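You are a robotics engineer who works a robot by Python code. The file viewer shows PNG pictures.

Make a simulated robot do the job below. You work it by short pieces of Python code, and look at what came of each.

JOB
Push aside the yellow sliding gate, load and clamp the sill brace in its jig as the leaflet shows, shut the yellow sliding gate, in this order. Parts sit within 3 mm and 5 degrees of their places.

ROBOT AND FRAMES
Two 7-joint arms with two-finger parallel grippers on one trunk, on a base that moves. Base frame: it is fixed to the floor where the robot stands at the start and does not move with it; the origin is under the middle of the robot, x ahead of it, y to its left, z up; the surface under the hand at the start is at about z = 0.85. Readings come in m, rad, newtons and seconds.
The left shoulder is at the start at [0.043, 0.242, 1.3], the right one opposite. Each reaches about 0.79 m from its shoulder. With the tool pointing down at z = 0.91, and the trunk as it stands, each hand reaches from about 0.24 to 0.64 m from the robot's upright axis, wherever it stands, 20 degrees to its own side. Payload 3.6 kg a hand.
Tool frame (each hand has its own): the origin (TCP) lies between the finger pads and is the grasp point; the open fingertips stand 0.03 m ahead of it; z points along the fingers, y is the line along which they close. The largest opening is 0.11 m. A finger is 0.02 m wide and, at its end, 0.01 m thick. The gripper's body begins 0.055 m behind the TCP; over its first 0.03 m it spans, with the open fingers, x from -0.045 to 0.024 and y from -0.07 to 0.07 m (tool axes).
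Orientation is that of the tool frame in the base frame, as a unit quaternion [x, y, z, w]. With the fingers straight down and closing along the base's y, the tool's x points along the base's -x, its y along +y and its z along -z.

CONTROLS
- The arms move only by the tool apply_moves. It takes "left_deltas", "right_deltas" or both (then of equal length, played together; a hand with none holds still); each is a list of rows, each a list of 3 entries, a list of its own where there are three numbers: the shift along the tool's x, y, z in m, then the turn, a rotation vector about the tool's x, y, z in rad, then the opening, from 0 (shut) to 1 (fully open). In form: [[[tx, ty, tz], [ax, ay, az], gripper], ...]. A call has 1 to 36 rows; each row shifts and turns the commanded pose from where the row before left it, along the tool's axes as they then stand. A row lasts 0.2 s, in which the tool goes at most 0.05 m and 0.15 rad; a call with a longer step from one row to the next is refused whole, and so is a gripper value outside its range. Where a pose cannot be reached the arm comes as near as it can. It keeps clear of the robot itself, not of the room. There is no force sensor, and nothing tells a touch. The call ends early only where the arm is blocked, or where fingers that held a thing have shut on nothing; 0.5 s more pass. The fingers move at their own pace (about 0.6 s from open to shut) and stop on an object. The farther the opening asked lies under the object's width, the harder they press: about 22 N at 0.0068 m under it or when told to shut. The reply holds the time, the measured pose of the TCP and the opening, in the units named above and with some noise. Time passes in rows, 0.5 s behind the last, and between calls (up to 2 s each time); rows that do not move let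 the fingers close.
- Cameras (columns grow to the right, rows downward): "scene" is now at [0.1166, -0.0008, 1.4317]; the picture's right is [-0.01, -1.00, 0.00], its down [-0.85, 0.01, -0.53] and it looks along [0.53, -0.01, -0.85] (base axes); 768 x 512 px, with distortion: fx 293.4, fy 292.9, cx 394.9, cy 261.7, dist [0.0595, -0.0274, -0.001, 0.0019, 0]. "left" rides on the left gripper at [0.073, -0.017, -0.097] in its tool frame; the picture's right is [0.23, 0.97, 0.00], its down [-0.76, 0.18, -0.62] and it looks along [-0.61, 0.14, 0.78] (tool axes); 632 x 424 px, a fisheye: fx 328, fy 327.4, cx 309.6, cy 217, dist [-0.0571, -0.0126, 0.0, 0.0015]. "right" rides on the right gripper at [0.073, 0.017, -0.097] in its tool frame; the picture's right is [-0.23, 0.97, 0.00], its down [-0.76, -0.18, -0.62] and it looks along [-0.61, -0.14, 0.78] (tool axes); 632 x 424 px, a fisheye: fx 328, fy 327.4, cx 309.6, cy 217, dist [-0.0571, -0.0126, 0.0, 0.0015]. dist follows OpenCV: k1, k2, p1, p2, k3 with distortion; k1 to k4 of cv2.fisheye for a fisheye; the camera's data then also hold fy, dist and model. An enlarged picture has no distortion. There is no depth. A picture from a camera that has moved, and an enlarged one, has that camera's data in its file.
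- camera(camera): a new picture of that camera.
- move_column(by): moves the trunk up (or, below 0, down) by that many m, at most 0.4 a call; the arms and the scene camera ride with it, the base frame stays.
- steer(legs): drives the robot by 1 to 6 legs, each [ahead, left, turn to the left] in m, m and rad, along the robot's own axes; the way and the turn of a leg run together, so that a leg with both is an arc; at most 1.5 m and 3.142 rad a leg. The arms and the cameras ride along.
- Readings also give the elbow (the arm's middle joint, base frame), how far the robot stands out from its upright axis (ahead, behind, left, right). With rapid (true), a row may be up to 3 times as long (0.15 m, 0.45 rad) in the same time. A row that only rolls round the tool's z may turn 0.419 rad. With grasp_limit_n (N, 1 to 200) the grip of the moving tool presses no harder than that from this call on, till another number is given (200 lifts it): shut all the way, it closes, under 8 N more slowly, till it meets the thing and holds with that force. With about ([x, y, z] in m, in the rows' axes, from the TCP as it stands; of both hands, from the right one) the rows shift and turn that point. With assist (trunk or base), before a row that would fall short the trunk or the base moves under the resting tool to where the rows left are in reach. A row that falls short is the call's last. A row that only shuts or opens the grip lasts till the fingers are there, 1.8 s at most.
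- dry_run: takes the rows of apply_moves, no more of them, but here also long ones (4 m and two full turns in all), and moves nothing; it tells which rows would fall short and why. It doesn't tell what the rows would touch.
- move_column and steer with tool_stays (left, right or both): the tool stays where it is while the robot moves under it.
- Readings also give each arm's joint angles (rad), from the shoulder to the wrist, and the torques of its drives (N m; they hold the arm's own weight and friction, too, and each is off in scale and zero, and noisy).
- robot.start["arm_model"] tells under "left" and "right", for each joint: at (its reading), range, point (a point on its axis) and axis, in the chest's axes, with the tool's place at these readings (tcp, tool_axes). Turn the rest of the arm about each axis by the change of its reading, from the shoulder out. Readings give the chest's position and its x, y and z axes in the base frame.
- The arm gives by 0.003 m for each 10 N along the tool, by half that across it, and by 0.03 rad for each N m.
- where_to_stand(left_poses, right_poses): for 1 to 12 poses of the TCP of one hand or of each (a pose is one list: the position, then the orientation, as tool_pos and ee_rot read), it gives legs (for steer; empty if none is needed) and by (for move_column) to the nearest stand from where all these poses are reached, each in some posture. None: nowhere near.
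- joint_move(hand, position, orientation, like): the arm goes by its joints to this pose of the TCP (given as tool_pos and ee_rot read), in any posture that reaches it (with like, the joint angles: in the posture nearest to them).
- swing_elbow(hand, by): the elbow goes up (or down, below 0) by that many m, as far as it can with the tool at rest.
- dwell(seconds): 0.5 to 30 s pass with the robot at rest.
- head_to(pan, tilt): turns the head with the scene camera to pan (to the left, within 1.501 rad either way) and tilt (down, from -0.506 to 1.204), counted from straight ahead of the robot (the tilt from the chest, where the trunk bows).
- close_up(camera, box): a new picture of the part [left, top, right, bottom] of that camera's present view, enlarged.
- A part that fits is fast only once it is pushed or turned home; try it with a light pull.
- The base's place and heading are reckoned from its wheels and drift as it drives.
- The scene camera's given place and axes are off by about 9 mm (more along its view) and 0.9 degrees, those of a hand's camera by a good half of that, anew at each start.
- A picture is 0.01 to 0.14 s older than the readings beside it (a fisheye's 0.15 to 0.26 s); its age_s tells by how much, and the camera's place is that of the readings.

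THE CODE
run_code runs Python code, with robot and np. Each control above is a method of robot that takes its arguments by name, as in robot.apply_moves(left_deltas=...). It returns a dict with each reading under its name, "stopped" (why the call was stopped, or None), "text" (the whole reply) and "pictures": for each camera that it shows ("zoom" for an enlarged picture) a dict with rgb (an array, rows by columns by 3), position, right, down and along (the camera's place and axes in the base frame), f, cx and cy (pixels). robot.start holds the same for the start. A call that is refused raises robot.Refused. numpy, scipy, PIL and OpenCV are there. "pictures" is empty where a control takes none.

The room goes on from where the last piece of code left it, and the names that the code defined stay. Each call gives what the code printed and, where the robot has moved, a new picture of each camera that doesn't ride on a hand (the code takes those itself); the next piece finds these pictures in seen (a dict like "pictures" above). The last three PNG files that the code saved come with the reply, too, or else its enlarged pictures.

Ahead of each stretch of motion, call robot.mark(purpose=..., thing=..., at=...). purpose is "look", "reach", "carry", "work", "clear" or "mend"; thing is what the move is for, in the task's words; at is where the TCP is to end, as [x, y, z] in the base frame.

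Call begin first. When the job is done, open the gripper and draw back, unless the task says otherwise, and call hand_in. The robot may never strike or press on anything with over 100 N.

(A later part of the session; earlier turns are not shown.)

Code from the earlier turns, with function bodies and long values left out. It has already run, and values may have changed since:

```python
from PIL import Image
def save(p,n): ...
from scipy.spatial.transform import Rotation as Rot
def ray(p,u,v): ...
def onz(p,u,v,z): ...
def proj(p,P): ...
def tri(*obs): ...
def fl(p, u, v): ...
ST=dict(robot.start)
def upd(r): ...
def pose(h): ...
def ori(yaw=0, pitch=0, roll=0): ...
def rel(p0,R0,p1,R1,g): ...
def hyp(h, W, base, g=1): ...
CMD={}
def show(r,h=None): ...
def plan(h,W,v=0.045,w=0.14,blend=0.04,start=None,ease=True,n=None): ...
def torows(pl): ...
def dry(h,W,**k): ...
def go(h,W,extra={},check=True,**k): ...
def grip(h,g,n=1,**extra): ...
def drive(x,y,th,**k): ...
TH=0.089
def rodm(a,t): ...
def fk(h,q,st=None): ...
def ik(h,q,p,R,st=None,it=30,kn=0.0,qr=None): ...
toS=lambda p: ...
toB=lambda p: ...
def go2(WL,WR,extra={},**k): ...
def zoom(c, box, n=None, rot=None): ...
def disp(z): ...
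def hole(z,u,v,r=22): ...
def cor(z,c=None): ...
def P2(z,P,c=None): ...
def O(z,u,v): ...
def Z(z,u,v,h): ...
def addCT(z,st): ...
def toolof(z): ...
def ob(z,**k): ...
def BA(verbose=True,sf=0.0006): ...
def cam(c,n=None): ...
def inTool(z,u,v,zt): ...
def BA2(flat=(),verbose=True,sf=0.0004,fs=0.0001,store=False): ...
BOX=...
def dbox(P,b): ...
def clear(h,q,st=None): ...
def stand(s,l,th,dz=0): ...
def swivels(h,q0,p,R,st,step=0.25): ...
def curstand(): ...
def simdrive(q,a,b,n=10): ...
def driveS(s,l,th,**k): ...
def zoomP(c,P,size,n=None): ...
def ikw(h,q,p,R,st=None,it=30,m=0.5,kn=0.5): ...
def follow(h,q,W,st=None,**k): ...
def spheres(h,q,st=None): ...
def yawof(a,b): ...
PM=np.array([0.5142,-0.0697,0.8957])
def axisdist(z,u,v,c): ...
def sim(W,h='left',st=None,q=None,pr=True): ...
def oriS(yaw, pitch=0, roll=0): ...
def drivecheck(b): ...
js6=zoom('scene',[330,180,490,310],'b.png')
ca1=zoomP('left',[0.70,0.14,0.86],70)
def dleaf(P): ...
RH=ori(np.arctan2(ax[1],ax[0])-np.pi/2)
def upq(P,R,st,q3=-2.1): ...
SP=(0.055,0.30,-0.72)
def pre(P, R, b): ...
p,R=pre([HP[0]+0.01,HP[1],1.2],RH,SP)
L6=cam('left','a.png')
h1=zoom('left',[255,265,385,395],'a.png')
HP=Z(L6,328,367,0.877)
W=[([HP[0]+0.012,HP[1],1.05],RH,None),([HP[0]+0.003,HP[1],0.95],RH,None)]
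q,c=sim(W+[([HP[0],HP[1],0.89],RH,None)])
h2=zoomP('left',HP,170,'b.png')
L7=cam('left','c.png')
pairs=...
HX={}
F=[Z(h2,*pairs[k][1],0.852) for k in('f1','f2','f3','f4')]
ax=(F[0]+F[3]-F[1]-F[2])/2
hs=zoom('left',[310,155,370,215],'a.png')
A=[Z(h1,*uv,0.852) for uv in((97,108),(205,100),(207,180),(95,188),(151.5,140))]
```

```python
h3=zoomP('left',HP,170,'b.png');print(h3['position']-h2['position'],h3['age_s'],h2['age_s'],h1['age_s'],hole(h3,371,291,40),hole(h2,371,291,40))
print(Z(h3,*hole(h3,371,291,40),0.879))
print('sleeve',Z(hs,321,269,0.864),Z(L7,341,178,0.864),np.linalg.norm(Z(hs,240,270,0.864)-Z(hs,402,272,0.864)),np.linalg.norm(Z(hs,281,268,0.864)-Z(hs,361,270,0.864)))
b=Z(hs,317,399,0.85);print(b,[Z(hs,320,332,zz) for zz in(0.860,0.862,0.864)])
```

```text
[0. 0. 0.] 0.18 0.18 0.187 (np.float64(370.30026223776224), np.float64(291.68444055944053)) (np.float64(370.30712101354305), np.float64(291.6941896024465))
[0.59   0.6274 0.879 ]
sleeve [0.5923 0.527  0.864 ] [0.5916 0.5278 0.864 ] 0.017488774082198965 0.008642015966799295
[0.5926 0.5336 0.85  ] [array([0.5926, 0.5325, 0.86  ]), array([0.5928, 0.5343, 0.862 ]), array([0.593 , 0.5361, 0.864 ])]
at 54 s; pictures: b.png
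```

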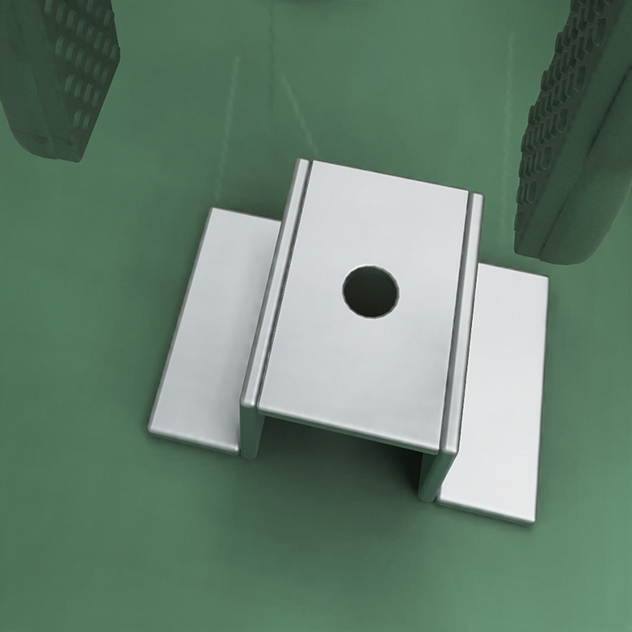

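```python
RH=ori(-0.261-np.pi/2);HP=np.array([0.5902,0.6272,0.892])
W=[(HP+[0,0,0.03],RH,0.5),(HP,RH,0.47)];q,c=sim(W)
if c>0.025:
    go('left',W,v=0.025)
    grip('left',0)
    h4=zoom('left',[240,150,440,350],'a.png');addCT(h4,ST);print(toolof(h4)[0],clear('left',ST['left_joint angles']))
```

```text
[0.061, 0.046] (0.046, 'fore', 'leaf') ikerr 0.0 [ 0.62  1.41 -1.65  1.27  2.   -0.61 -1.25] elbow [0.4973 0.6228 1.3266]
t 55.0 stopped None base [0.0295, 0.3032, -0.72] chest [0.0347, 0.2949, 1.3923]
  left [0.5903, 0.6263, 0.8937] yaw,pitch,roll [-1.8274  0.0016 -0.0012] gap 0.0526 elbow [0.4408, 0.6659, 1.3269] 
    q [0.6, 1.426, -1.632, 1.288, 1.983, -0.618, -1.229] tq [5.07, 12.07, 3.06, -2.14, -0.07, 0.0, 0.07]
  err [ 0.0001 -0.0009  0.0017] [-0.0012  0.0016  0.0044]
t 55.5 stopped None base [0.0295, 0.3031, -0.72] chest [0.035, 0.295, 1.3923]
  left [0.5906, 0.6262, 0.8936] yaw,pitch,roll [-1.8346 -0.004  -0.002 ] gap 0.0357 elbow [0.4408, 0.6659, 1.3269] 
    q [0.604, 1.426, -1.634, 1.29, 1.967, -0.623, -1.218] tq [5.33, 12.36, 3.3, -2.27, -0.05, -0.03, 0.06]
[0.589  0.6252 0.8932] (0.046, 'fore', 'leaf')
at 56 s; pictures: scene, a.png
```

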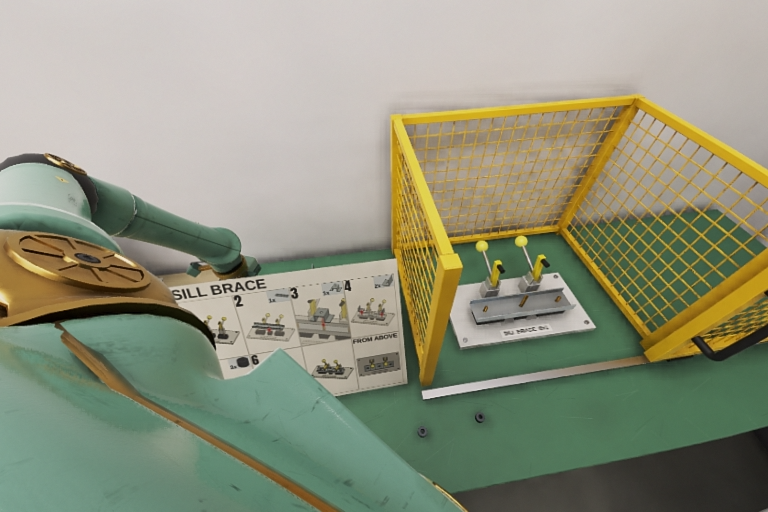

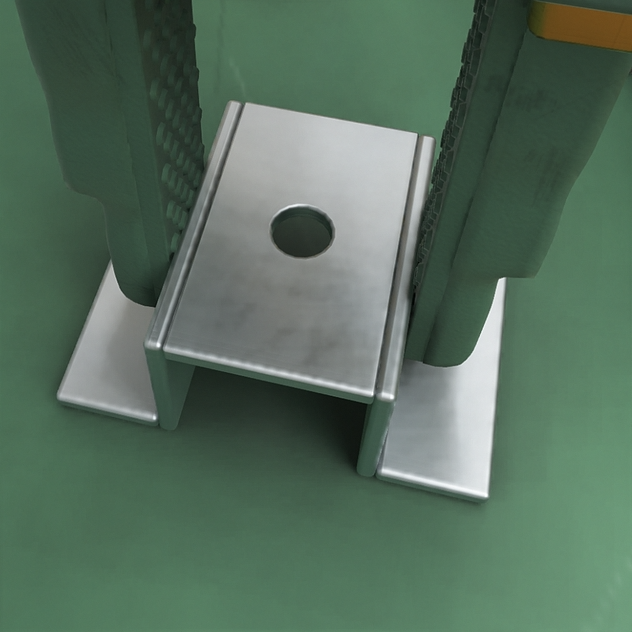

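```python
ZH=toolof(h4)[0][2]-0.879
print(inTool(h4,303,231,ZH))
SJ=(-0.155,-0.15,-0.72);YJ=0.099
RJ0=ori(YJ)
p,R=pre(toB([0.465,-0.10,1.35]),RJ0,SJ)
W=[(HP+[0.005,0,0.05],RH,None),(toB([0.675,0.56,1.17]),ori(-1.0),None),(toB([0.675,0.48,1.31]),ori(-0.4),None),(p,R,None)]
q,c=sim(W)
st=stand(*SJ)
q2,c2=sim([(toB([0.49,-0.11,1.08]),RJ0,None),(toB([0.505,-0.115,0.94]),RJ0,None)],st=st,q=q)
if min(c,c2)>0.03:
    robot.mark(purpose='carry',thing='top hat bracket',at=[0.5145,-0.069,0.941])
    go('left',W,blend=0.06)
    c=drivecheck(SJ);print(c)
    if c[0]>0.04: driveS(*SJ)
    L8=cam('left','a.png')
```

```text
[ 0.0017 -0.0005  0.0142]
[0.059, 0.063, 0.051, 0.054, 0.061, 0.057, 0.055, 0.056, 0.06, 0.064, 0.07, 0.075, 0.081, 0.082, 0.082, 0.082] (0.051, 'body', 'leaf') ikerr 0.0 [-0.26  2.11  0.27  1.59  2.66 -1.82  1.55] elbow [0.4914 0.5719 1.5439]
[0.208, 0.189, 0.177, 0.163, 0.151, 0.146, 0.144, 0.157, 0.171, 0.162, 0.157] (0.144, 'fore', 'lwall') ikerr 0.0806 [-1.15  2.43 -0.09  1.51  2.86 -0.38  0.56] elbow [ 0.3441 -0.0297  1.455 ]
t 59.3 stopped None base [0.0295, 0.3032, -0.72] chest [0.0369, 0.2945, 1.3919]
  left [0.6432, 0.4062, 1.3488] yaw,pitch,roll [ 0.102  -0.0019  0.0021] gap 0.0357 elbow [0.4352, 0.6043, 1.5611] 
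    q [-0.237, 2.178, 0.182, 1.595, 2.691, -1.738, 1.482] tq [11.55, 10.45, 5.47, -4.15, -0.13, 0.02, 0.04]
  err [ 0.0006 -0.0018 -0.0012] [0.0019 0.0021 0.003 ]
(0.081, 'fore', 'wall')
t 62.4 stopped None base [-0.1464, -0.1713, -0.72] chest [-0.1398, -0.172, 1.3924]
  left [0.4685, -0.0641, 1.3488] yaw,pitch,roll [ 0.098  -0.0019  0.0021] gap 0.0357 elbow [0.2612, 0.1353, 1.5607] 
    q [-0.236, 2.178, 0.18, 1.599, 2.69, -1.737, 1.482] tq [11.61, 10.72, 5.85, -4.29, -0.02, -0.02, 0.05]
  right [-0.1903, -0.7001, 1.2196] yaw,pitch,roll [-0.7137  0.3032 -0.0027] gap 0.0541 elbow [-0.4994, -0.5794, 1.484] 
    q [0.504, 1.918, -0.637, 2.295, -1.918, 1.185, -2.889] tq [3.85, 14.71, 7.54, -3.35, -0.5, -0.27, 0.15]
at 62 s; pictures: scene, a.png
```

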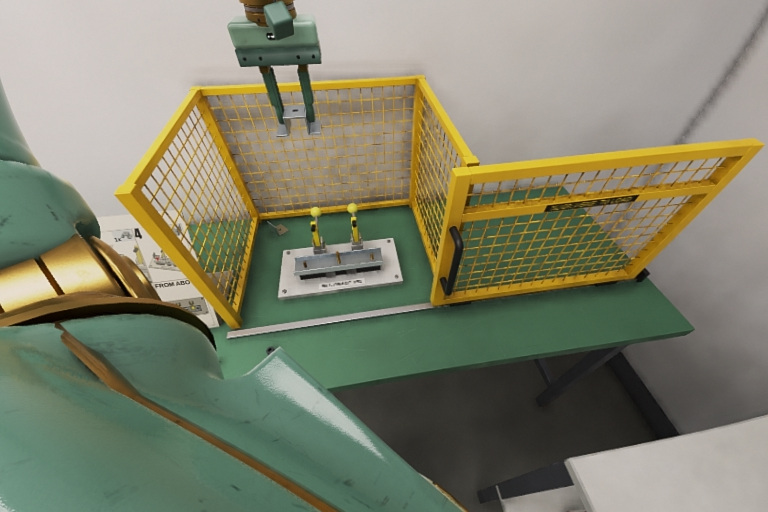

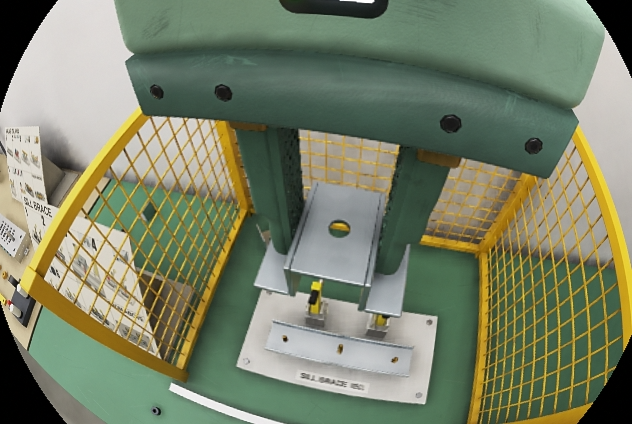

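```python
print('pinM',Z(L8,341,352,0.898),'post',toS(Z(L8,185,378,0.85)),toS(Z(seen['scene'],238,329,0.85)))
pa=toB([0.49,-0.115,1.06]);pb=toB([0.505,-0.115,0.94])
dry('left',[(pa,RJ0,None),(pb,RJ0,None)])
qa=np.array(ST['left_joint angles'])
def simj(qa,qb,st=None,h='left'):
    out=[]
    for f in np.linspace(0,1,15):
        q=qa*(1-f)+qb*f;out.append((clear(h,q,st),toS(fk(h,q,st)[1]),np.arccos(-fk(h,q,st)[2][2,2]*0.9999)))
    T=np.array([o[1] for o in out]);return min(o[0] for o in out),T.min(0),T.max(0),round(max(o[2] for o in out),2)
sw=swivels('left',[1.3,1,-1.6,1.1,2,-1.2,1.3],pa,RJ0,None,0.35)
for q in sw[:9]:
    print(np.round(q,2),clear('left',q),simj(qa,q))
for q in swivels('left',qa,*pose('left'),None,0.4):
    print(np.round(q,2),round(fk('left',q)[0][3][2],3),end=' ');sim([(pa,RJ0,None),(pb,RJ0,None)],q=q)
```

```text
pinM [ 0.5122 -0.0719  0.898 ] post [0.3704 0.1526 0.85  ] [0.3611 0.1537 0.85  ]
11 rows: left hand would fall short: row 9, 10, 11 (row 9: joint 1, 5 at its end (1 is at the shoulder); short by 0.031 m and 0.0 rad; another posture of the arm reaches the last pose; with assist the robot looks for a place from which the rows are in reach)
[ 1.89  1.11 -2.5   1.44  2.12 -1.1   1.3 ] (0.113, 'fore', 'lwall') ((0.026, 'body', 'lwall'), array([ 0.4444, -0.1152,  1.04  ]), array([0.49  , 0.0251, 1.3497]), np.float64(0.35))
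[ 1.73  1.18 -2.24  1.44  2.04 -1.22  1.37] (0.091, 'fore', 'lwall') ((0.024, 'body', 'lwall'), array([ 0.4588, -0.115 ,  1.0508]), array([0.4899, 0.031 , 1.3497]), np.float64(0.27))
[ 1.55  1.22 -1.98  1.44  1.99 -1.32  1.41] (0.071, 'upper', 'lwall') ((0.026, 'body', 'lwall'), array([ 0.4588, -0.115 ,  1.057 ]), array([0.4936, 0.0318, 1.3497]), np.float64(0.21))
[ 1.35  1.24 -1.71  1.44  1.94 -1.41  1.44] (0.055, 'upper', 'lwall') ((0.031, 'body', 'lwall'), array([ 0.4588, -0.115 ,  1.06  ]), array([0.4969, 0.0309, 1.3497]), np.float64(0.16))
[ 1.15  1.24 -1.44  1.44  1.9  -1.5   1.47] (0.04, 'upper', 'lwall') ((0.033, 'fore', 'lwall'), array([ 0.4588, -0.115 ,  1.06  ]), array([0.5001, 0.0265, 1.3497]), np.float64(0.12))
[ 0.96  1.22 -1.17  1.44  1.86 -1.6   1.5 ] (0.028, 'upper', 'lwall') ((0.026, 'fore', 'lwall'), array([ 0.4588, -0.115 ,  1.06  ]), array([0.5035, 0.02  , 1.3497]), np.float64(0.09))
[ 0.77  1.18 -0.91  1.44  1.82 -1.7   1.52] (0.02, 'upper', 'lwall') ((0.019, 'fore', 'lwall'), array([ 0.4588, -0.115 ,  1.06  ]), array([0.5064, 0.0138, 1.3497]), np.float64(0.06))
[ 0.61  1.11 -0.64  1.44  1.77 -1.83  1.55] (0.021, 'upper', 'lwall') ((0.012, 'fore', 'lwall'), array([ 0.4588, -0.115 ,  1.06  ]), array([0.5087, 0.0077, 1.3497]), np.float64(0.04))
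[ 0.49  1.01 -0.39  1.44  1.72 -2.    1.58] (0.034, 'upper', 'lwall') ((0.01, 'fore', 'lwall'), array([ 0.4588, -0.115 ,  1.06  ]), array([0.5108, 0.0034, 1.3497]), np.float64(0.04))
[-0.22  2.35 -0.01  1.59  2.8  -1.55  1.28] 1.596 [0.212, 0.194, 0.182, 0.178, 0.169, 0.158, 0.153, 0.163, 0.17, 0.162, 0.157] (0.153, 'fore', 'lwall') ikerr 0.0814 [-1.15  2.42 -0.09  1.5   2.86 -0.38  0.56] elbow [ 0.3406 -0.0289  1.4541]
[-0.25  2.18  0.18  1.59  2.69 -1.74  1.48] 1.56 [0.212, 0.194, 0.182, 0.173, 0.16, 0.152, 0.149, 0.163, 0.17, 0.162, 0.157] (0.149, 'fore', 'lwall') ikerr 0.0814 [-1.15  2.42 -0.09  1.5   2.86 -0.38  0.56] elbow [ 0.3406 -0.0289  1.4541]
[-0.33  2.04  0.42  1.59  2.63 -1.93  1.65] 1.524 [0.2, 0.183, 0.166, 0.152, 0.144, 0.142, 0.143, 0.163, 0.17, 0.162, 0.157] (0.142, 'fore', 'lwall') ikerr 0.0814 [-1.15  2.42 -0.09  1.5   2.86 -0.38  0.56] elbow [ 0.3406 -0.0289  1.4541]
[-0.48  1.94  0.68  1.59  2.61 -2.1   1.79] 1.493 [0.173, 0.156, 0.144, 0.137, 0.134, 0.135, 0.139, 0.163, 0.17, 0.162, 0.157] (0.134, 'fore', 'lwall') ikerr 0.0814 [-1.15  2.42 -0.09  1.5   2.86 -0.38  0.56] elbow [ 0.3406 -0.0289  1.4541]
[-0.68  1.88  0.96  1.59  2.62 -2.25  1.9 ] 1.469 [0.15, 0.139, 0.132, 0.13, 0.13, 0.133, 0.138, 0.163, 0.17, 0.162, 0.157] (0.13, 'fore', 'lwall') ikerr 0.0814 [-1.15  2.42 -0.09  1.5   2.86 -0.38  0.56] elbow [ 0.3406 -0.0289  1.4541]
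[-0.9   1.84  1.25  1.59  2.64 -2.38  2.01] 1.451 [0.139, 0.132, 0.129, 0.128, 0.128, 0.132, 0.137, 0.163, 0.17, 0.162, 0.157] (0.128, 'fore', 'lwall') ikerr 0.0814 [-1.15  2.42 -0.09  1.5   2.86 -0.38  0.56] elbow [ 0.3406 -0.0289  1.4541]
[-1.13  1.83  1.53  1.59  2.68 -2.51  2.11] 1.435 [0.129, 0.127, 0.126, 0.126, 0.127, 0.131, 0.137, 0.163, 0.17, 0.162, 0.157] (0.126, 'upper', 'lwall') ikerr 0.0814 [-1.15  2.42 -0.09  1.5   2.86 -0.38  0.56] elbow [ 0.3406 -0.0289  1.4541]
at 62 s; pictures: scene
```

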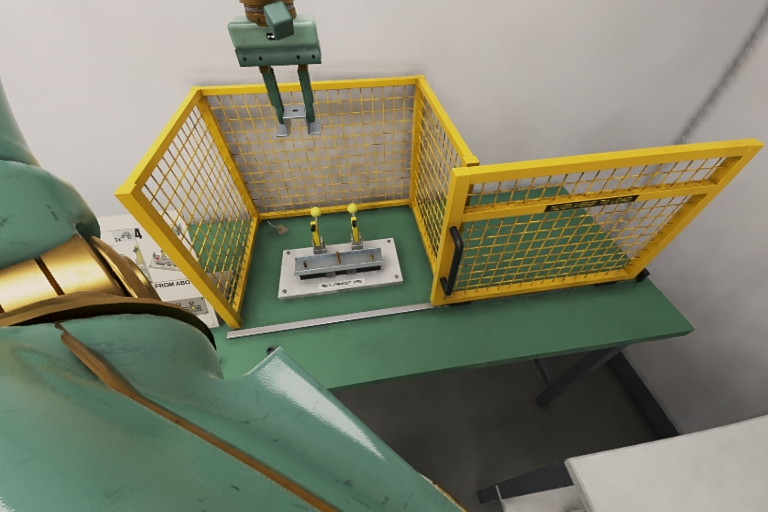

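```python
pa0=toB([0.49,-0.115,1.2]);pa=toB([0.475,-0.115,1.04])
sw=swivels('left',[1.7,1.2,-1.8,1.4,2,-1.6,1.4],pa0,RJ0,None,0.3)
best=None
for q in sw[:7]:
    a=simj(qa,q);q2,c=sim([(pa,RJ0,None),(pb,RJ0,None)],q=q,pr=False);print(np.round(q,2),a,c,np.round(q2,2))
    if q[2]>-2.1 and (best is None or min(a[0][0],c)>best[0]): best=(min(a[0][0],c),q)
print(best)
def jmove(h,p,R,q):
    r=show(robot.joint_move(hand=h,position=[float(x) for x in p],orientation=[float(x) for x in R.as_quat()],like=[float(x) for x in q]),h)
    CMD[h]=(np.array(p),R)
    if r['stopped']: CMD.pop(h)
    return r
if best[0]>0.045:
    jmove('left',pa0,RJ0,best[1])
    k1=zoomP('left',PM,200,'a.png')
    q2,c=sim([(pa,RJ0,None),(pb,RJ0,None)])
    if c>0.035:
        go('left',[(pa,RJ0,None)])
        L9=cam('left','b.png');addCT(L9,ST)
```

```text
[ 2.29  1.21 -2.5   1.56  2.27 -1.58  1.49] ((0.037, 'body', 'lwall'), array([ 0.452 , -0.1192,  1.153 ]), array([0.49  , 0.0255, 1.3497]), np.float64(0.36)) 0.073 [ 1.29  0.97 -2.08  1.04  2.09 -0.97  1.1 ]
[ 2.14  1.27 -2.28  1.56  2.24 -1.67  1.55] ((0.035, 'body', 'lwall'), array([ 0.4588, -0.115 ,  1.1641]), array([0.49  , 0.03  , 1.3497]), np.float64(0.31)) 0.072 [ 1.29  0.97 -2.08  1.04  2.09 -0.97  1.1 ]
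[ 1.97  1.3  -2.05  1.56  2.21 -1.76  1.59] ((0.04, 'body', 'lwall'), array([ 0.4588, -0.115 ,  1.1726]), array([0.49  , 0.0302, 1.3497]), np.float64(0.26)) 0.072 [ 1.29  0.97 -2.07  1.04  2.09 -0.97  1.1 ]
[ 1.8   1.32 -1.82  1.56  2.2  -1.83  1.63] ((0.043, 'body', 'lwall'), array([ 0.4588, -0.115 ,  1.1806]), array([0.49  , 0.0278, 1.3497]), np.float64(0.22)) 0.058 [ 1.2   0.99 -1.9   1.04  2.01 -1.04  1.13]
[ 1.61  1.32 -1.6   1.56  2.18 -1.9   1.67] ((0.05, 'body', 'lwall'), array([ 0.4588, -0.115 ,  1.1868]), array([0.49  , 0.0249, 1.3497]), np.float64(0.18)) 0.044 [ 1.09  1.01 -1.7   1.04  1.92 -1.12  1.17]
[ 1.43  1.32 -1.37  1.56  2.17 -1.97  1.7 ] ((0.058, 'body', 'lwall'), array([ 0.4588, -0.115 ,  1.1918]), array([0.49  , 0.0202, 1.3497]), np.float64(0.15)) 0.033 [ 0.96  1.01 -1.47  1.04  1.83 -1.21  1.19]
[ 1.25  1.3  -1.15  1.56  2.16 -2.04  1.74] ((0.059, 'upper', 'lwall'), array([ 0.4588, -0.115 ,  1.1959]), array([0.49  , 0.0142, 1.3497]), np.float64(0.12)) 0.025 [ 0.83  0.99 -1.22  1.04  1.73 -1.3   1.21]
(0.044, array([ 1.6145,  1.3231, -1.599 ,  1.5573,  2.1832, -1.8971,  1.6661]))
at 62 s; pictures: none, as the robot has not moved
```

```python
pa0=toB([0.485,-0.125,1.25])
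q=min(swivels('left',[1.7,1.2,-1.8,1.4,2,-1.6,1.4],pa0,RJ0,None,0.1),key=lambda q:abs(q[2]+1.9));a=simj(qa,q);print(a)
if a[0][0]>0.05:
    jmove('left',pa0,RJ0,q)
    k1=zoomP('left',PM,200,'a.png')
    q2,c=sim([(pa,RJ0,None),(pb,RJ0,None)])
    if c>0.035:
        go('left',[(pa,RJ0,None)])
        L9=cam('left','b.png');addCT(L9,ST)
```

```text
((0.053, 'body', 'lwall'), array([ 0.4588, -0.125 ,  1.2102]), array([0.485 , 0.0247, 1.3497]), np.float64(0.26))
t 66.6 stopped None base [-0.1463, -0.171, -0.72] chest [-0.14, -0.1752, 1.3918]
  left [0.4948, -0.0814, 1.2503] yaw,pitch,roll [ 0.1    -0.0022 -0.0039] gap 0.0357 elbow [0.3113, 0.1419, 1.4201] 
    q [1.922, 1.297, -1.82, 1.564, 2.321, -2.002, 1.747] tq [12.18, -3.56, 6.95, -1.01, -0.07, -0.07, 0.11]
[0.104, 0.094, 0.086, 0.077, 0.069, 0.062, 0.06, 0.065, 0.071] (0.06, 'upper', 'lwall') ikerr 0.0 [ 1.2   1.   -1.92  1.05  2.01 -1.03  1.13] elbow [0.3329 0.0335 1.3092]
t 68.3 stopped None base [-0.1463, -0.171, -0.72] chest [-0.1389, -0.1735, 1.3924]
  left [0.4823, -0.0737, 1.0386] yaw,pitch,roll [ 0.1    -0.0022 -0.0039] gap 0.0357 elbow [0.3196, 0.1232, 1.3639] 
    q [1.459, 1.237, -1.923, 1.496, 1.918, -1.278, 1.452] tq [13.3, 1.96, 6.17, -0.57, -0.1, -0.13, 0.15]
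  err [-0.001  -0.0014 -0.0014] [-0.0041  0.0018  0.001 ]
at 68 s; pictures: scene, a.png, b.png
```

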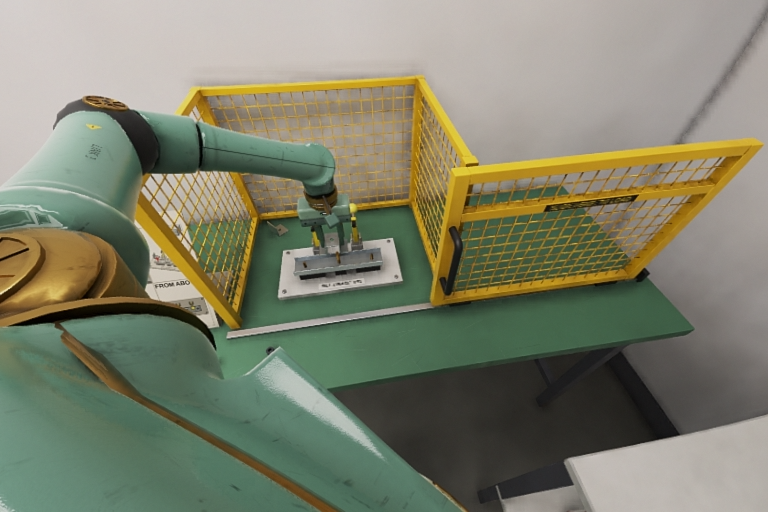

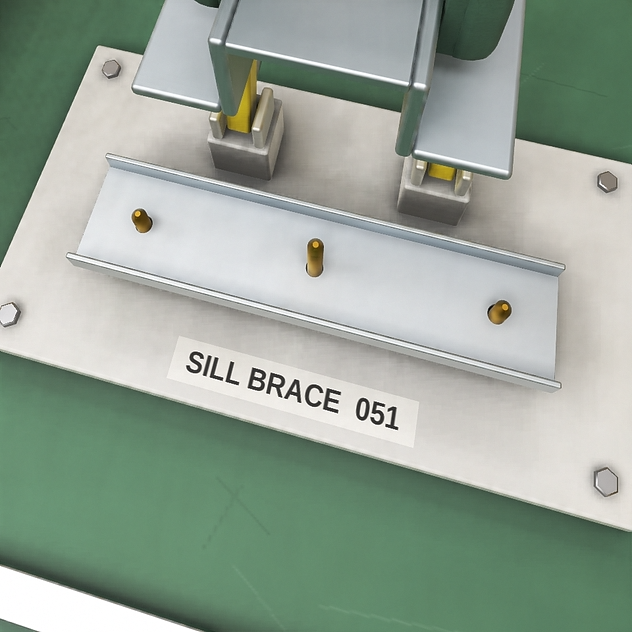

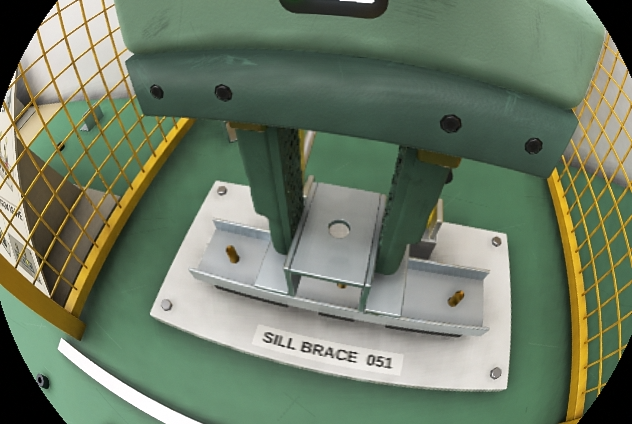

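```python
k2=zoom('left',[185,210,275,300],'a.png')
k3=zoom('left',[410,255,500,345],'b.png')
k4=zoom('left',[240,150,440,350],'c.png')
```

```text
at 68 s; pictures: a.png, b.png, c.png
```

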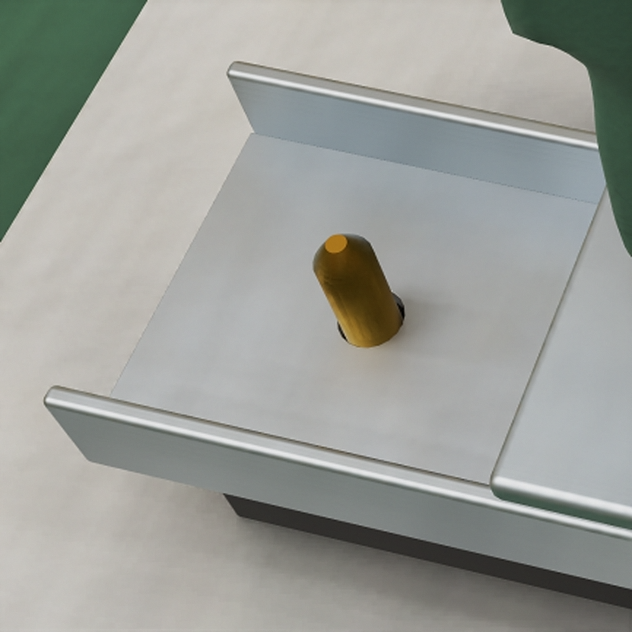

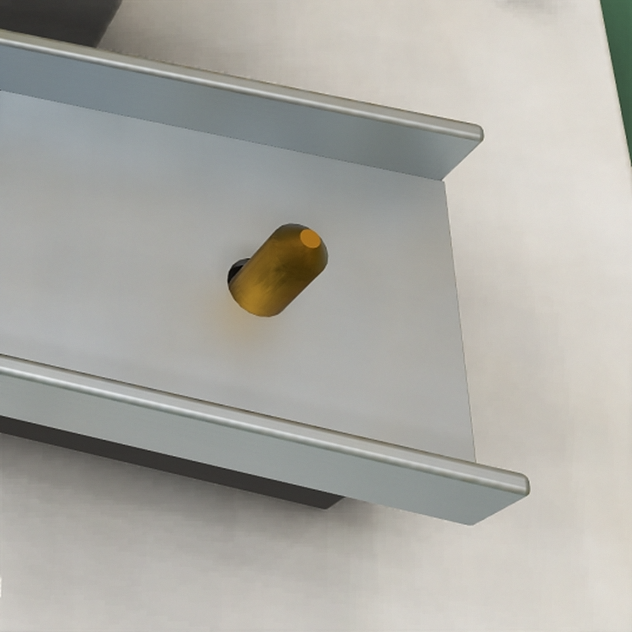

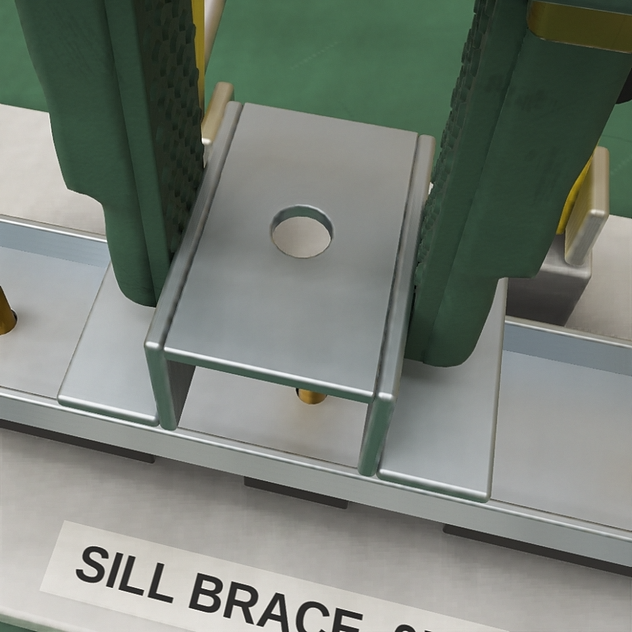

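```python
for zz in(0.917,0.919,0.921):
    a,b=Z(k2,336,244,zz),Z(k3,310,238,zz);print(a,b,np.linalg.norm(a-b),(a+b)/2,yawof(a,b))
print(Z(k2,370,318,0.898),Z(k3,262,286,0.898))
print(tri(O(k1,139,213),O(k2,336,244)),tri(O(k1,505,307),O(k3,310,238)),Z(k1,315,244,0.947))
a,b=Z(k2,336,244,0.919),Z(k3,310,238,0.919);PM=(a+b)/2;YJ=yawof(a,b)
print('channel inner',[Z(k2,*uv,0.898) for uv in((252,133),)],Z(k3,444,180,0.898),'tops',np.linalg.norm(Z(k2,230,62,0.912)-Z(k2,44,399,0.912)))
T=np.array([inTool(k4,*uv,ZH) for uv in((229,100),(435,136),(394,396),(145,344))]);print(T,T.mean(0),inTool(k4,302.5,231,ZH))
print(inTool(k4,57,399,ZH+0.027),inTool(k4,490,496,ZH+0.027))
hH=inTool(k4,302.5,231,ZH);RJ0=ori(YJ)
tgt=np.array([PM[0],PM[1],0.947+0.006])-RJ0.apply(hH)
W=[(tgt+[0,0,0.035],RJ0,None),(tgt,RJ0,None)];q,c=sim(W)
go('left',W,v=0.02,blend=0.01)
k5=zoom('left',[280,170,400,290],'a.png');addCT(k5,ST);print(toolof(k5)[0]-tgt)
k6=zoom('left',[170,130,510,380],'b.png')
```

```text
[0.5057 0.0223 0.917 ] [ 0.5244 -0.1668  0.917 ] 0.190041979659226 [ 0.515  -0.0723  0.917 ] 0.09867514934225322
[0.5048 0.0212 0.919 ] [ 0.5233 -0.1662  0.919 ] 0.1883325000597802 [ 0.5141 -0.0725  0.919 ] 0.09867514934225347
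[0.5039 0.0202 0.921 ] [ 0.5223 -0.1655  0.921 ] 0.18662302046033444 [ 0.5131 -0.0727  0.921 ] 0.09867514934225312
[0.5053 0.0219 0.898 ] [ 0.5242 -0.1664  0.898 ]
(array([0.5044, 0.0227, 0.9181]), [0.0013, 0.0013]) (array([ 0.5195, -0.1634,  0.9265]), [0.0004, 0.0004]) [ 0.5122 -0.0702  0.947 ]
channel inner [array([0.5271, 0.0536, 0.898 ])] [ 0.5516 -0.1928  0.898 ] tops 0.05432901597973905
[[-0.022   0.0171  0.0142]
 [-0.0218 -0.018   0.0142]
 [ 0.025  -0.0177  0.0142]
 [ 0.0252  0.0171  0.0142]] [ 0.0016 -0.0004  0.0142] [ 0.0016 -0.0005  0.0142]
[0.0253 0.0352 0.0412] [ 0.0252 -0.0356  0.0412]
[0.061, 0.065, 0.067] (0.061, 'upper', 'lwall') ikerr 0.0 [ 1.27  1.04 -1.91  1.13  1.99 -1.1   1.19] elbow [0.3363 0.0452 1.3248]
t 69.9 stopped None base [-0.1463, -0.171, -0.72] chest [-0.1388, -0.1737, 1.3924]
  left [0.5148, -0.0716, 0.9664] yaw,pitch,roll [ 0.1    -0.0021 -0.0019] gap 0.0357 elbow [0.3325, 0.075, 1.3233] 
    q [1.253, 1.054, -1.887, 1.136, 1.983, -1.107, 1.197] tq [14.85, 3.75, 4.95, -1.97, 0.0, -0.15, 0.05]
  err [-0.0008  0.0002 -0.0008] [-0.0021  0.0019  0.0013]
[-0.0006  0.0011 -0.0017]
at 70 s; pictures: scene, a.png, b.png
```

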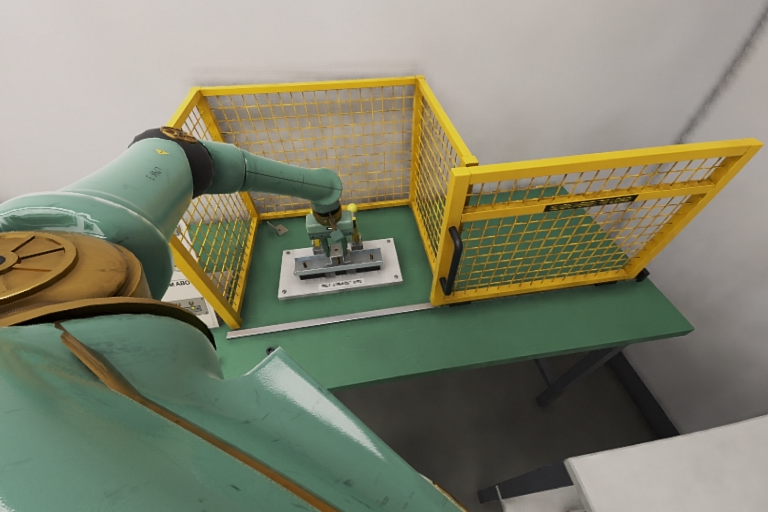

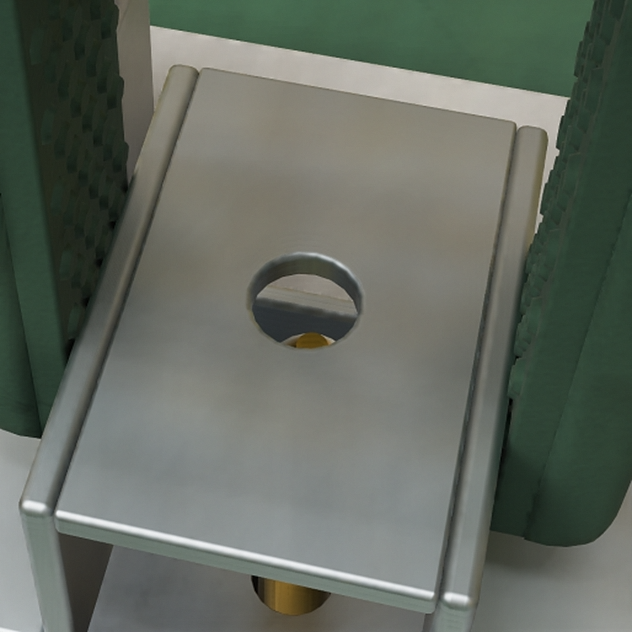

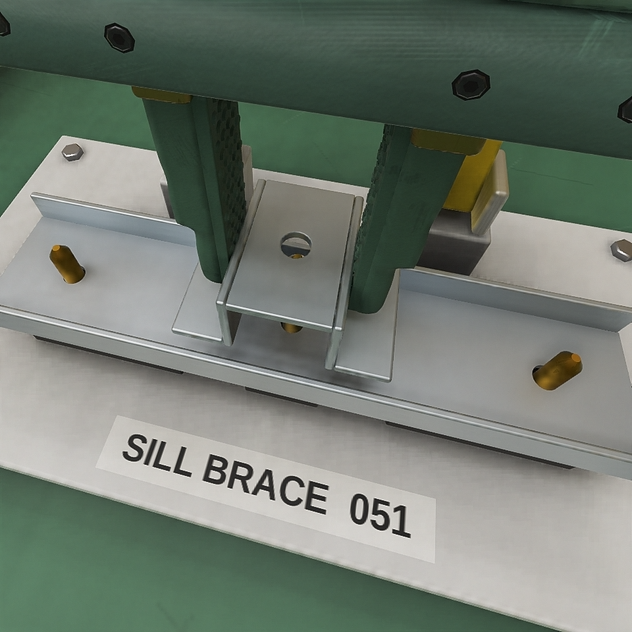

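```python
def pins(zl,ul,zr,ur):
    from scipy.optimize import brentq
    zz=brentq(lambda h:np.linalg.norm(Z(zl,*ul,h)-Z(zr,*ur,h))-0.189,0.9,0.94)
    a,b=Z(zl,*ul,zz),Z(zr,*ur,zz);return a,b,(a+b)/2,yawof(a,b)
a,b,m,y=pins(k6,(56,248),k6,(576,359));print(a,b,m,y)
pt,Rt=toolof(k5);hw=pt+Rt.apply(hH);print('hole',hw,'pin tip',Z(k5,311,346,m[2]+0.028),'feet centre',pt+Rt.apply(hH+[0,0,0.029]))
d=m-hw;d[2]=0;print(d)
if np.linalg.norm(d)<0.003:
    zt=(m[2]-0.0205)+0.029+ZH
    t2=tgt+d*0.8;t3=t2.copy();t3[2]=zt+0.002
    go('left',[(t2-[0,0,0.002],None,None),(t3,None,None)],v=0.007,blend=0)
    k7=zoom('left',[170,130,510,380],'b.png');print(toolof(k7)[0],zt)
    ks=zoom('scene',[285,225,395,300],'a.png')
```

```text
[0.5045 0.0224 0.9167] [ 0.5227 -0.1657  0.9167] [ 0.5136 -0.0716  0.9167] 0.09624864315011968
hole [ 0.5134 -0.0714  0.9513] pin tip [ 0.5134 -0.0719  0.9447] feet centre [ 0.5134 -0.0714  0.9223]
[ 0.0002 -0.0002  0.    ]
t 71.1 stopped None base [-0.1463, -0.171, -0.72] chest [-0.1389, -0.1736, 1.3924]
  left [0.5147, -0.0717, 0.9426] yaw,pitch,roll [ 0.102  -0.0021 -0.0019] gap 0.0357 elbow [0.3303, 0.065, 1.3077] 
    q [1.187, 0.997, -1.869, 1.042, 1.998, -1.059, 1.141] tq [13.8, 2.5, 4.82, -1.16, 0.18, 0.3, 0.12]
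  err [-0.0011  0.0003  0.0013] [-0.0021  0.0019  0.0033]
[ 0.5158 -0.0722  0.942 ] 0.939322084125044
at 71 s; pictures: scene, b.png, a.png
```

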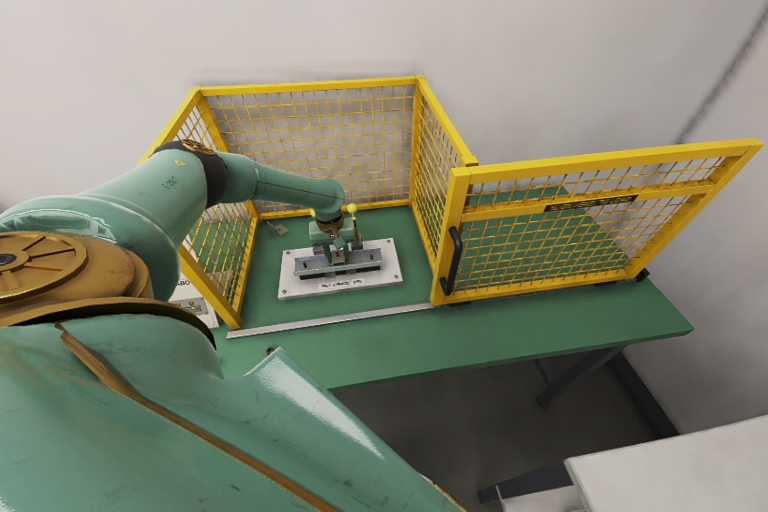

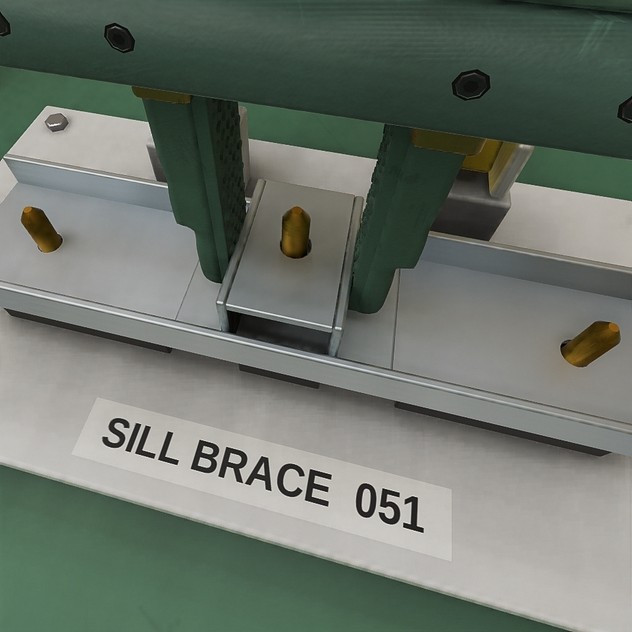

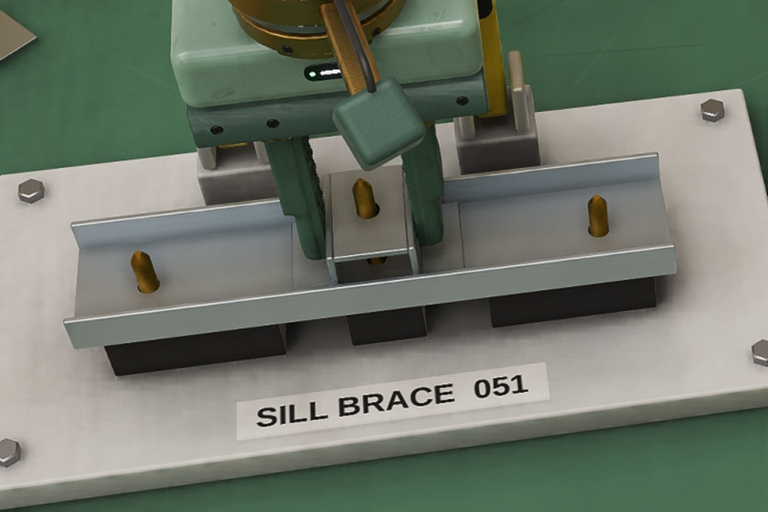

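```python
robot.mark(purpose='clear',thing='top hat bracket',at=list(t3+[0,0,0.12]))
grip('left',0.44)
A=[Z(js6,*uv,0.852) for uv in((144,138),(185,123),(158,93),(150,115))];print(toS(np.array(A)))
print(toS(Z(js6,110,70,0.885)),toS(Z(js6,137,103,0.885)))
Image.fromarray(disp(ca1)).save('a.png')
cs2=zoom('scene',[235,195,320,255],'b.png')
k8=zoom('left',[240,150,440,350],'c.png')
```

```text
t 71.7 stopped None base [-0.1463, -0.1711, -0.72] chest [-0.1389, -0.1739, 1.3924]
  left [0.5157, -0.0737, 0.9408] yaw,pitch,roll [ 0.102  -0.0042 -0.0038] gap 0.0487 elbow [0.3293, 0.0629, 1.3051] 
    q [1.185, 0.995, -1.868, 1.038, 2.0, -1.058, 1.14] tq [13.94, 4.44, 4.01, -1.69, -0.12, -0.1, 0.11]
[[0.6977 0.083  0.852 ]
 [0.7203 0.0549 0.852 ]
 [0.7548 0.0854 0.852 ]
 [0.7262 0.0851 0.852 ]]
[0.7371 0.1165 0.885 ] [0.6997 0.085  0.885 ]
at 72 s; pictures: scene, a.png, b.png, c.png
```

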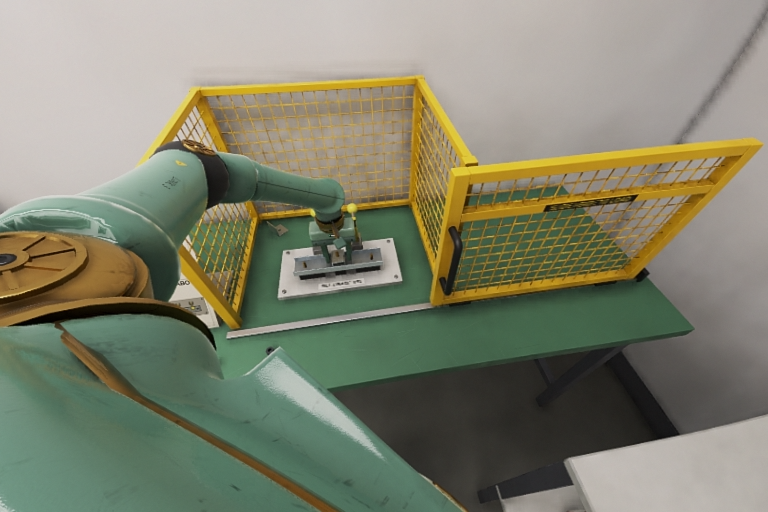

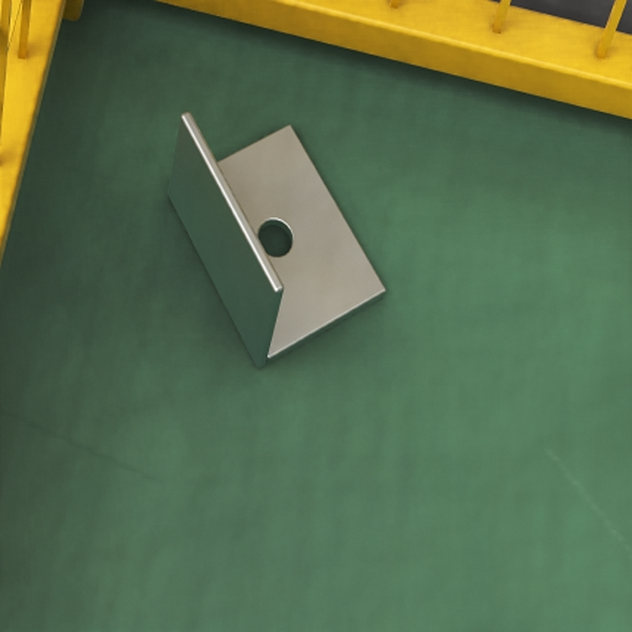

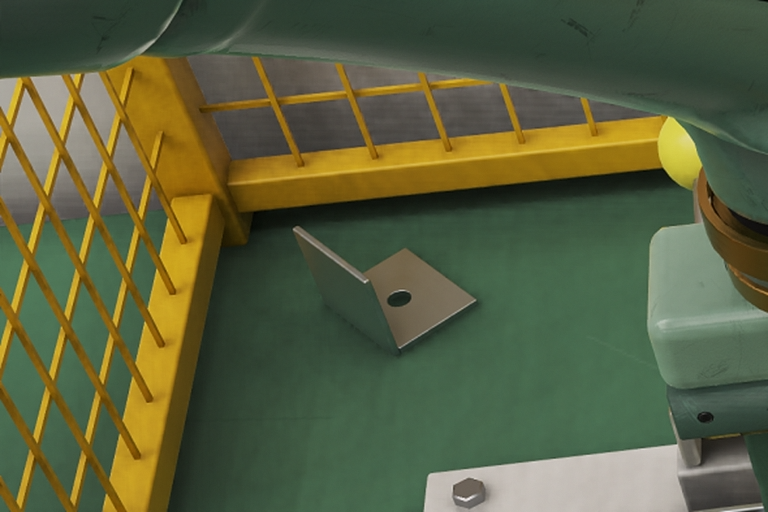

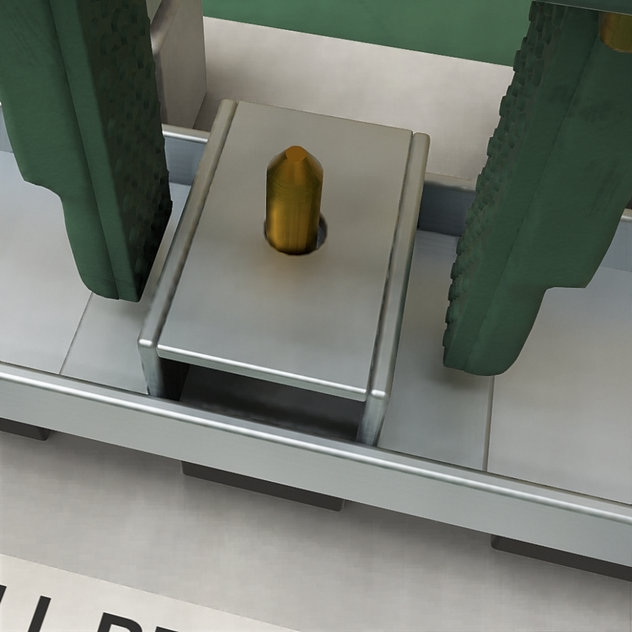

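```python
for a,b in(((185,114),(295,229)),((279,290),(366,280)),((385,290),(477,298)),((291,125),(407,248)),((275,237),(399,297))):
    X_,e=tri(O(ca1,*a),O(cs2,*b));print(toS(X_),e)
print('mesh',toS(Z(cs2,183,243,0.882)),toS(Z(cs2,137,458,0.882)),toS(Z(cs2,300,166,0.882)),'post',toS(Z(cs2,246,245,0.85)))
JS=toS(np.array([0.5138,-0.0717,0.896]));print(JS)
BOX['lwall']=([0.36,0.152,0.85],[0.79,0.175,1.27]);BOX['lpost']=([0.36,0.143,0.85],[0.395,0.18,1.27]);BOX['ltop']=([0.36,0.143,1.235],[0.79,0.18,1.27]);BOX['back']=([0.773,-0.41,0.85],[0.8,0.175,1.27])
for n,sg in(('L',1),('R',-1)):
    y=JS[1]+sg*0.0565
    BOX['arm'+n]=([JS[0]+0.045,y-0.008,0.85],[JS[0]+0.085,y+0.008,1.003]);BOX['lever'+n]=([JS[0]+0.045,y-0.006,0.85],[JS[0]+0.16,y+0.006,0.96]);BOX['knob'+n]=([JS[0]+0.149,y-0.017,0.93],[JS[0]+0.184,y+0.017,0.975])
def spheres(h,q,st=None):
    P,t,R,_=fk(h,q,st);S=[]
    for s in np.linspace(0,1,8): S.append((P[1]+s*(P[3]-P[1]),0.062-0.014*s,'upper'))
    for s,r in zip(np.linspace(0,1,9),(.048,.044,.04,.037,.036,.036,.037,.04,.042)): S.append((P[3]+s*(P[5]-P[3]),r,'fore'))
    for zz in(0.16,0.125): S.append((t-R[:,2]*zz,0.04,'wrist'))
    for y in(-0.064,-0.03,0,0.03,0.064):
        for zz in(0.06,0.1):
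            for x in(-0.017,0.017): S.append((t+R@[x,y,-zz],0.009,'body'))
    for y in(-0.012,0.012): S.append((t+R@[-0.037,y,-0.07],0.012,'box'))
    S.append((t+R@[0.08,-0.019 if h=='left' else 0.019,-0.108],0.024,'cam'))
    return S
FC=toB([0.717,0.100,0.868]);FY=0.71+TH;PIT=0.55
def fgrasp(FC,FY,pit=PIT,off=0.005):
    R=ori(FY,pit);return FC-off*np.array([np.cos(FY),np.sin(FY),0])-0.0307*R.apply([0,0,1]),R
gp,gR=fgrasp(FC,FY);pp,pR=fgrasp(toB([JS[0],JS[1]+0.0946+0.018,0.916]),0.098)
for stn in((-0.03,-0.16,-0.72),(-0.03,-0.16,-0.9),(-0.05,-0.15,-1.0),(0.0,-0.16,-0.9)):
    print(stn);st=stand(*stn)
    p,R=pre(toB([0.655,0.0,1.09]),gR,stn)
    q,c=sim([(t3+[0,0,0.08],None,None),(p,R,0.2)])
    a=curstand();print(min(clear('left',q,stand(*(a*(1-f)+f*np.array(stn)))) for f in np.linspace(0,1,8)))
    q,c=sim([(gp+toB([-0.02,-0.015,0.09]),gR,None),(gp,gR,None)],st=st,q=q)
    q,c=sim([(gp+toB([-0.02,-0.015,0.14]),gR,None),(pp+[0,0,0.12],pR,None),(pp,pR,None)],st=st,q=q)
```

```text
[0.731  0.1152 0.8878] [0.0013, 0.0013]
[0.6943 0.0842 0.8896] [0.0016, 0.0016]
[0.7196 0.055  0.8521] [0.0021, 0.0021]
[0.7562 0.0859 0.851 ] [0.0018, 0.0018]
[0.7248 0.0856 0.8526] [0.0018, 0.0018]
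mesh [0.7376 0.1594 0.882 ] [0.6202 0.1582 0.882 ] [0.7782 0.1197 0.882 ] post [0.7712 0.1505 0.85  ]
[ 0.5054 -0.1171  0.896 ]
(-0.03, -0.16, -0.72)
[0.024, 0.055, 0.061, 0.061, 0.057, 0.055, 0.055, 0.053, 0.051, 0.05] (0.024, 'body', 'armR') ikerr 0.0 [ 1.56  1.44 -1.98  1.7   1.4  -1.55  2.45] elbow [0.3025 0.1535 1.378 ]
(0.048, 'fore', 'lpost')
[0.041, 0.028, 0.017, 0.012, 0.018, 0.019] (0.012, 'cam', 'armL') ikerr 0.0 [ 1.01  1.05 -2.12  0.85  1.38 -0.67  2.11] elbow [0.449  0.0644 1.2813]
[0.019, 0.015, 0.014, 0.014, 0.011, 0.01, 0.009, 0.009, 0.005, -0.004, -0.01, -0.013] (-0.013, 'fore', 'ltop') ikerr 0.0 [ 1.02  1.41 -2.15  2.05  0.39 -1.18  2.66] elbow [0.4233 0.159  1.3391]
(-0.03, -0.16, -0.9)
[0.024, 0.056, 0.059, 0.052, 0.046, 0.04, 0.033, 0.026, 0.019, 0.003, -0.007] (-0.007, 'body', 'lwall') ikerr 0.0 [ 1.5   1.75 -1.95  1.82  1.35 -1.53  2.45] elbow [0.2401 0.2277 1.3844]
(-0.007, 'body', 'lwall')
[0.049, 0.04, 0.024, 0.012, 0.018, 0.019] (0.012, 'cam', 'armL') ikerr 0.0 [ 0.89  1.26 -2.15  0.99  1.27 -0.54  2.29] elbow [0.4756 0.0418 1.3028]
[0.019, 0.018, 0.031, 0.032, 0.032, 0.031, 0.033, 0.035, 0.03, 0.023, 0.024, 0.026] (0.018, 'cam', 'armL') ikerr 0.0 [ 0.9   1.55 -2.21  2.09  0.24 -1.18  2.92] elbow [0.4568 0.1107 1.3593]
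(-0.05, -0.15, -1.0)
[0.025, 0.059, 0.058, 0.048, 0.039, 0.03, 0.02, 0.009, -0.009, -0.014, -0.019] (-0.019, 'fore', 'ltop') ikerr 0.0 [ 1.47  1.86 -1.95  1.78  1.35 -1.47  2.39] elbow [0.2143 0.2479 1.3893]
(-0.019, 'fore', 'ltop')
[0.057, 0.049, 0.024, 0.012, 0.018, 0.019] (0.012, 'cam', 'armL') ikerr 0.0 [ 0.77  1.28 -2.16  0.91  1.44 -0.42  2.18] elbow [0.4683 0.0155 1.299 ]
[0.019, 0.018, 0.031, 0.038, 0.045, 0.047, 0.048, 0.049, 0.043, 0.036, 0.041, 0.047] (0.018, 'cam', 'armL') ikerr 0.0001 [ 0.99  1.61 -2.37  2.06  0.18 -1.12  3.  ] elbow [0.4549 0.0857 1.3699]
(0.0, -0.16, -0.9)
[0.024, 0.056, 0.059, 0.051, 0.045, 0.04, 0.034, 0.028, 0.025, 0.001, -0.009] (-0.009, 'body', 'lpost') ikerr 0.0 [ 1.49  1.8  -1.96  1.94  1.33 -1.58  2.54] elbow [0.2284 0.2373 1.3862]
(-0.009, 'body', 'lpost')
[0.046, 0.036, 0.024, 0.012, 0.018, 0.019] (0.012, 'cam', 'armL') ikerr 0.0 [ 0.91  1.32 -2.16  1.17  1.06 -0.61  2.53] elbow [0.5044 0.0567 1.3166]
[0.019, 0.018, 0.027, 0.032, 0.031, 0.032, 0.034, 0.037, 0.032, 0.025, 0.026, 0.025] (0.018, 'cam', 'armL') ikerr 0.0 [ 0.54  1.52 -1.91  2.16  0.23 -1.3   3.  ] elbow [0.4863 0.1093 1.3498]
at 72 s; pictures: none, as the robot has not moved
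```

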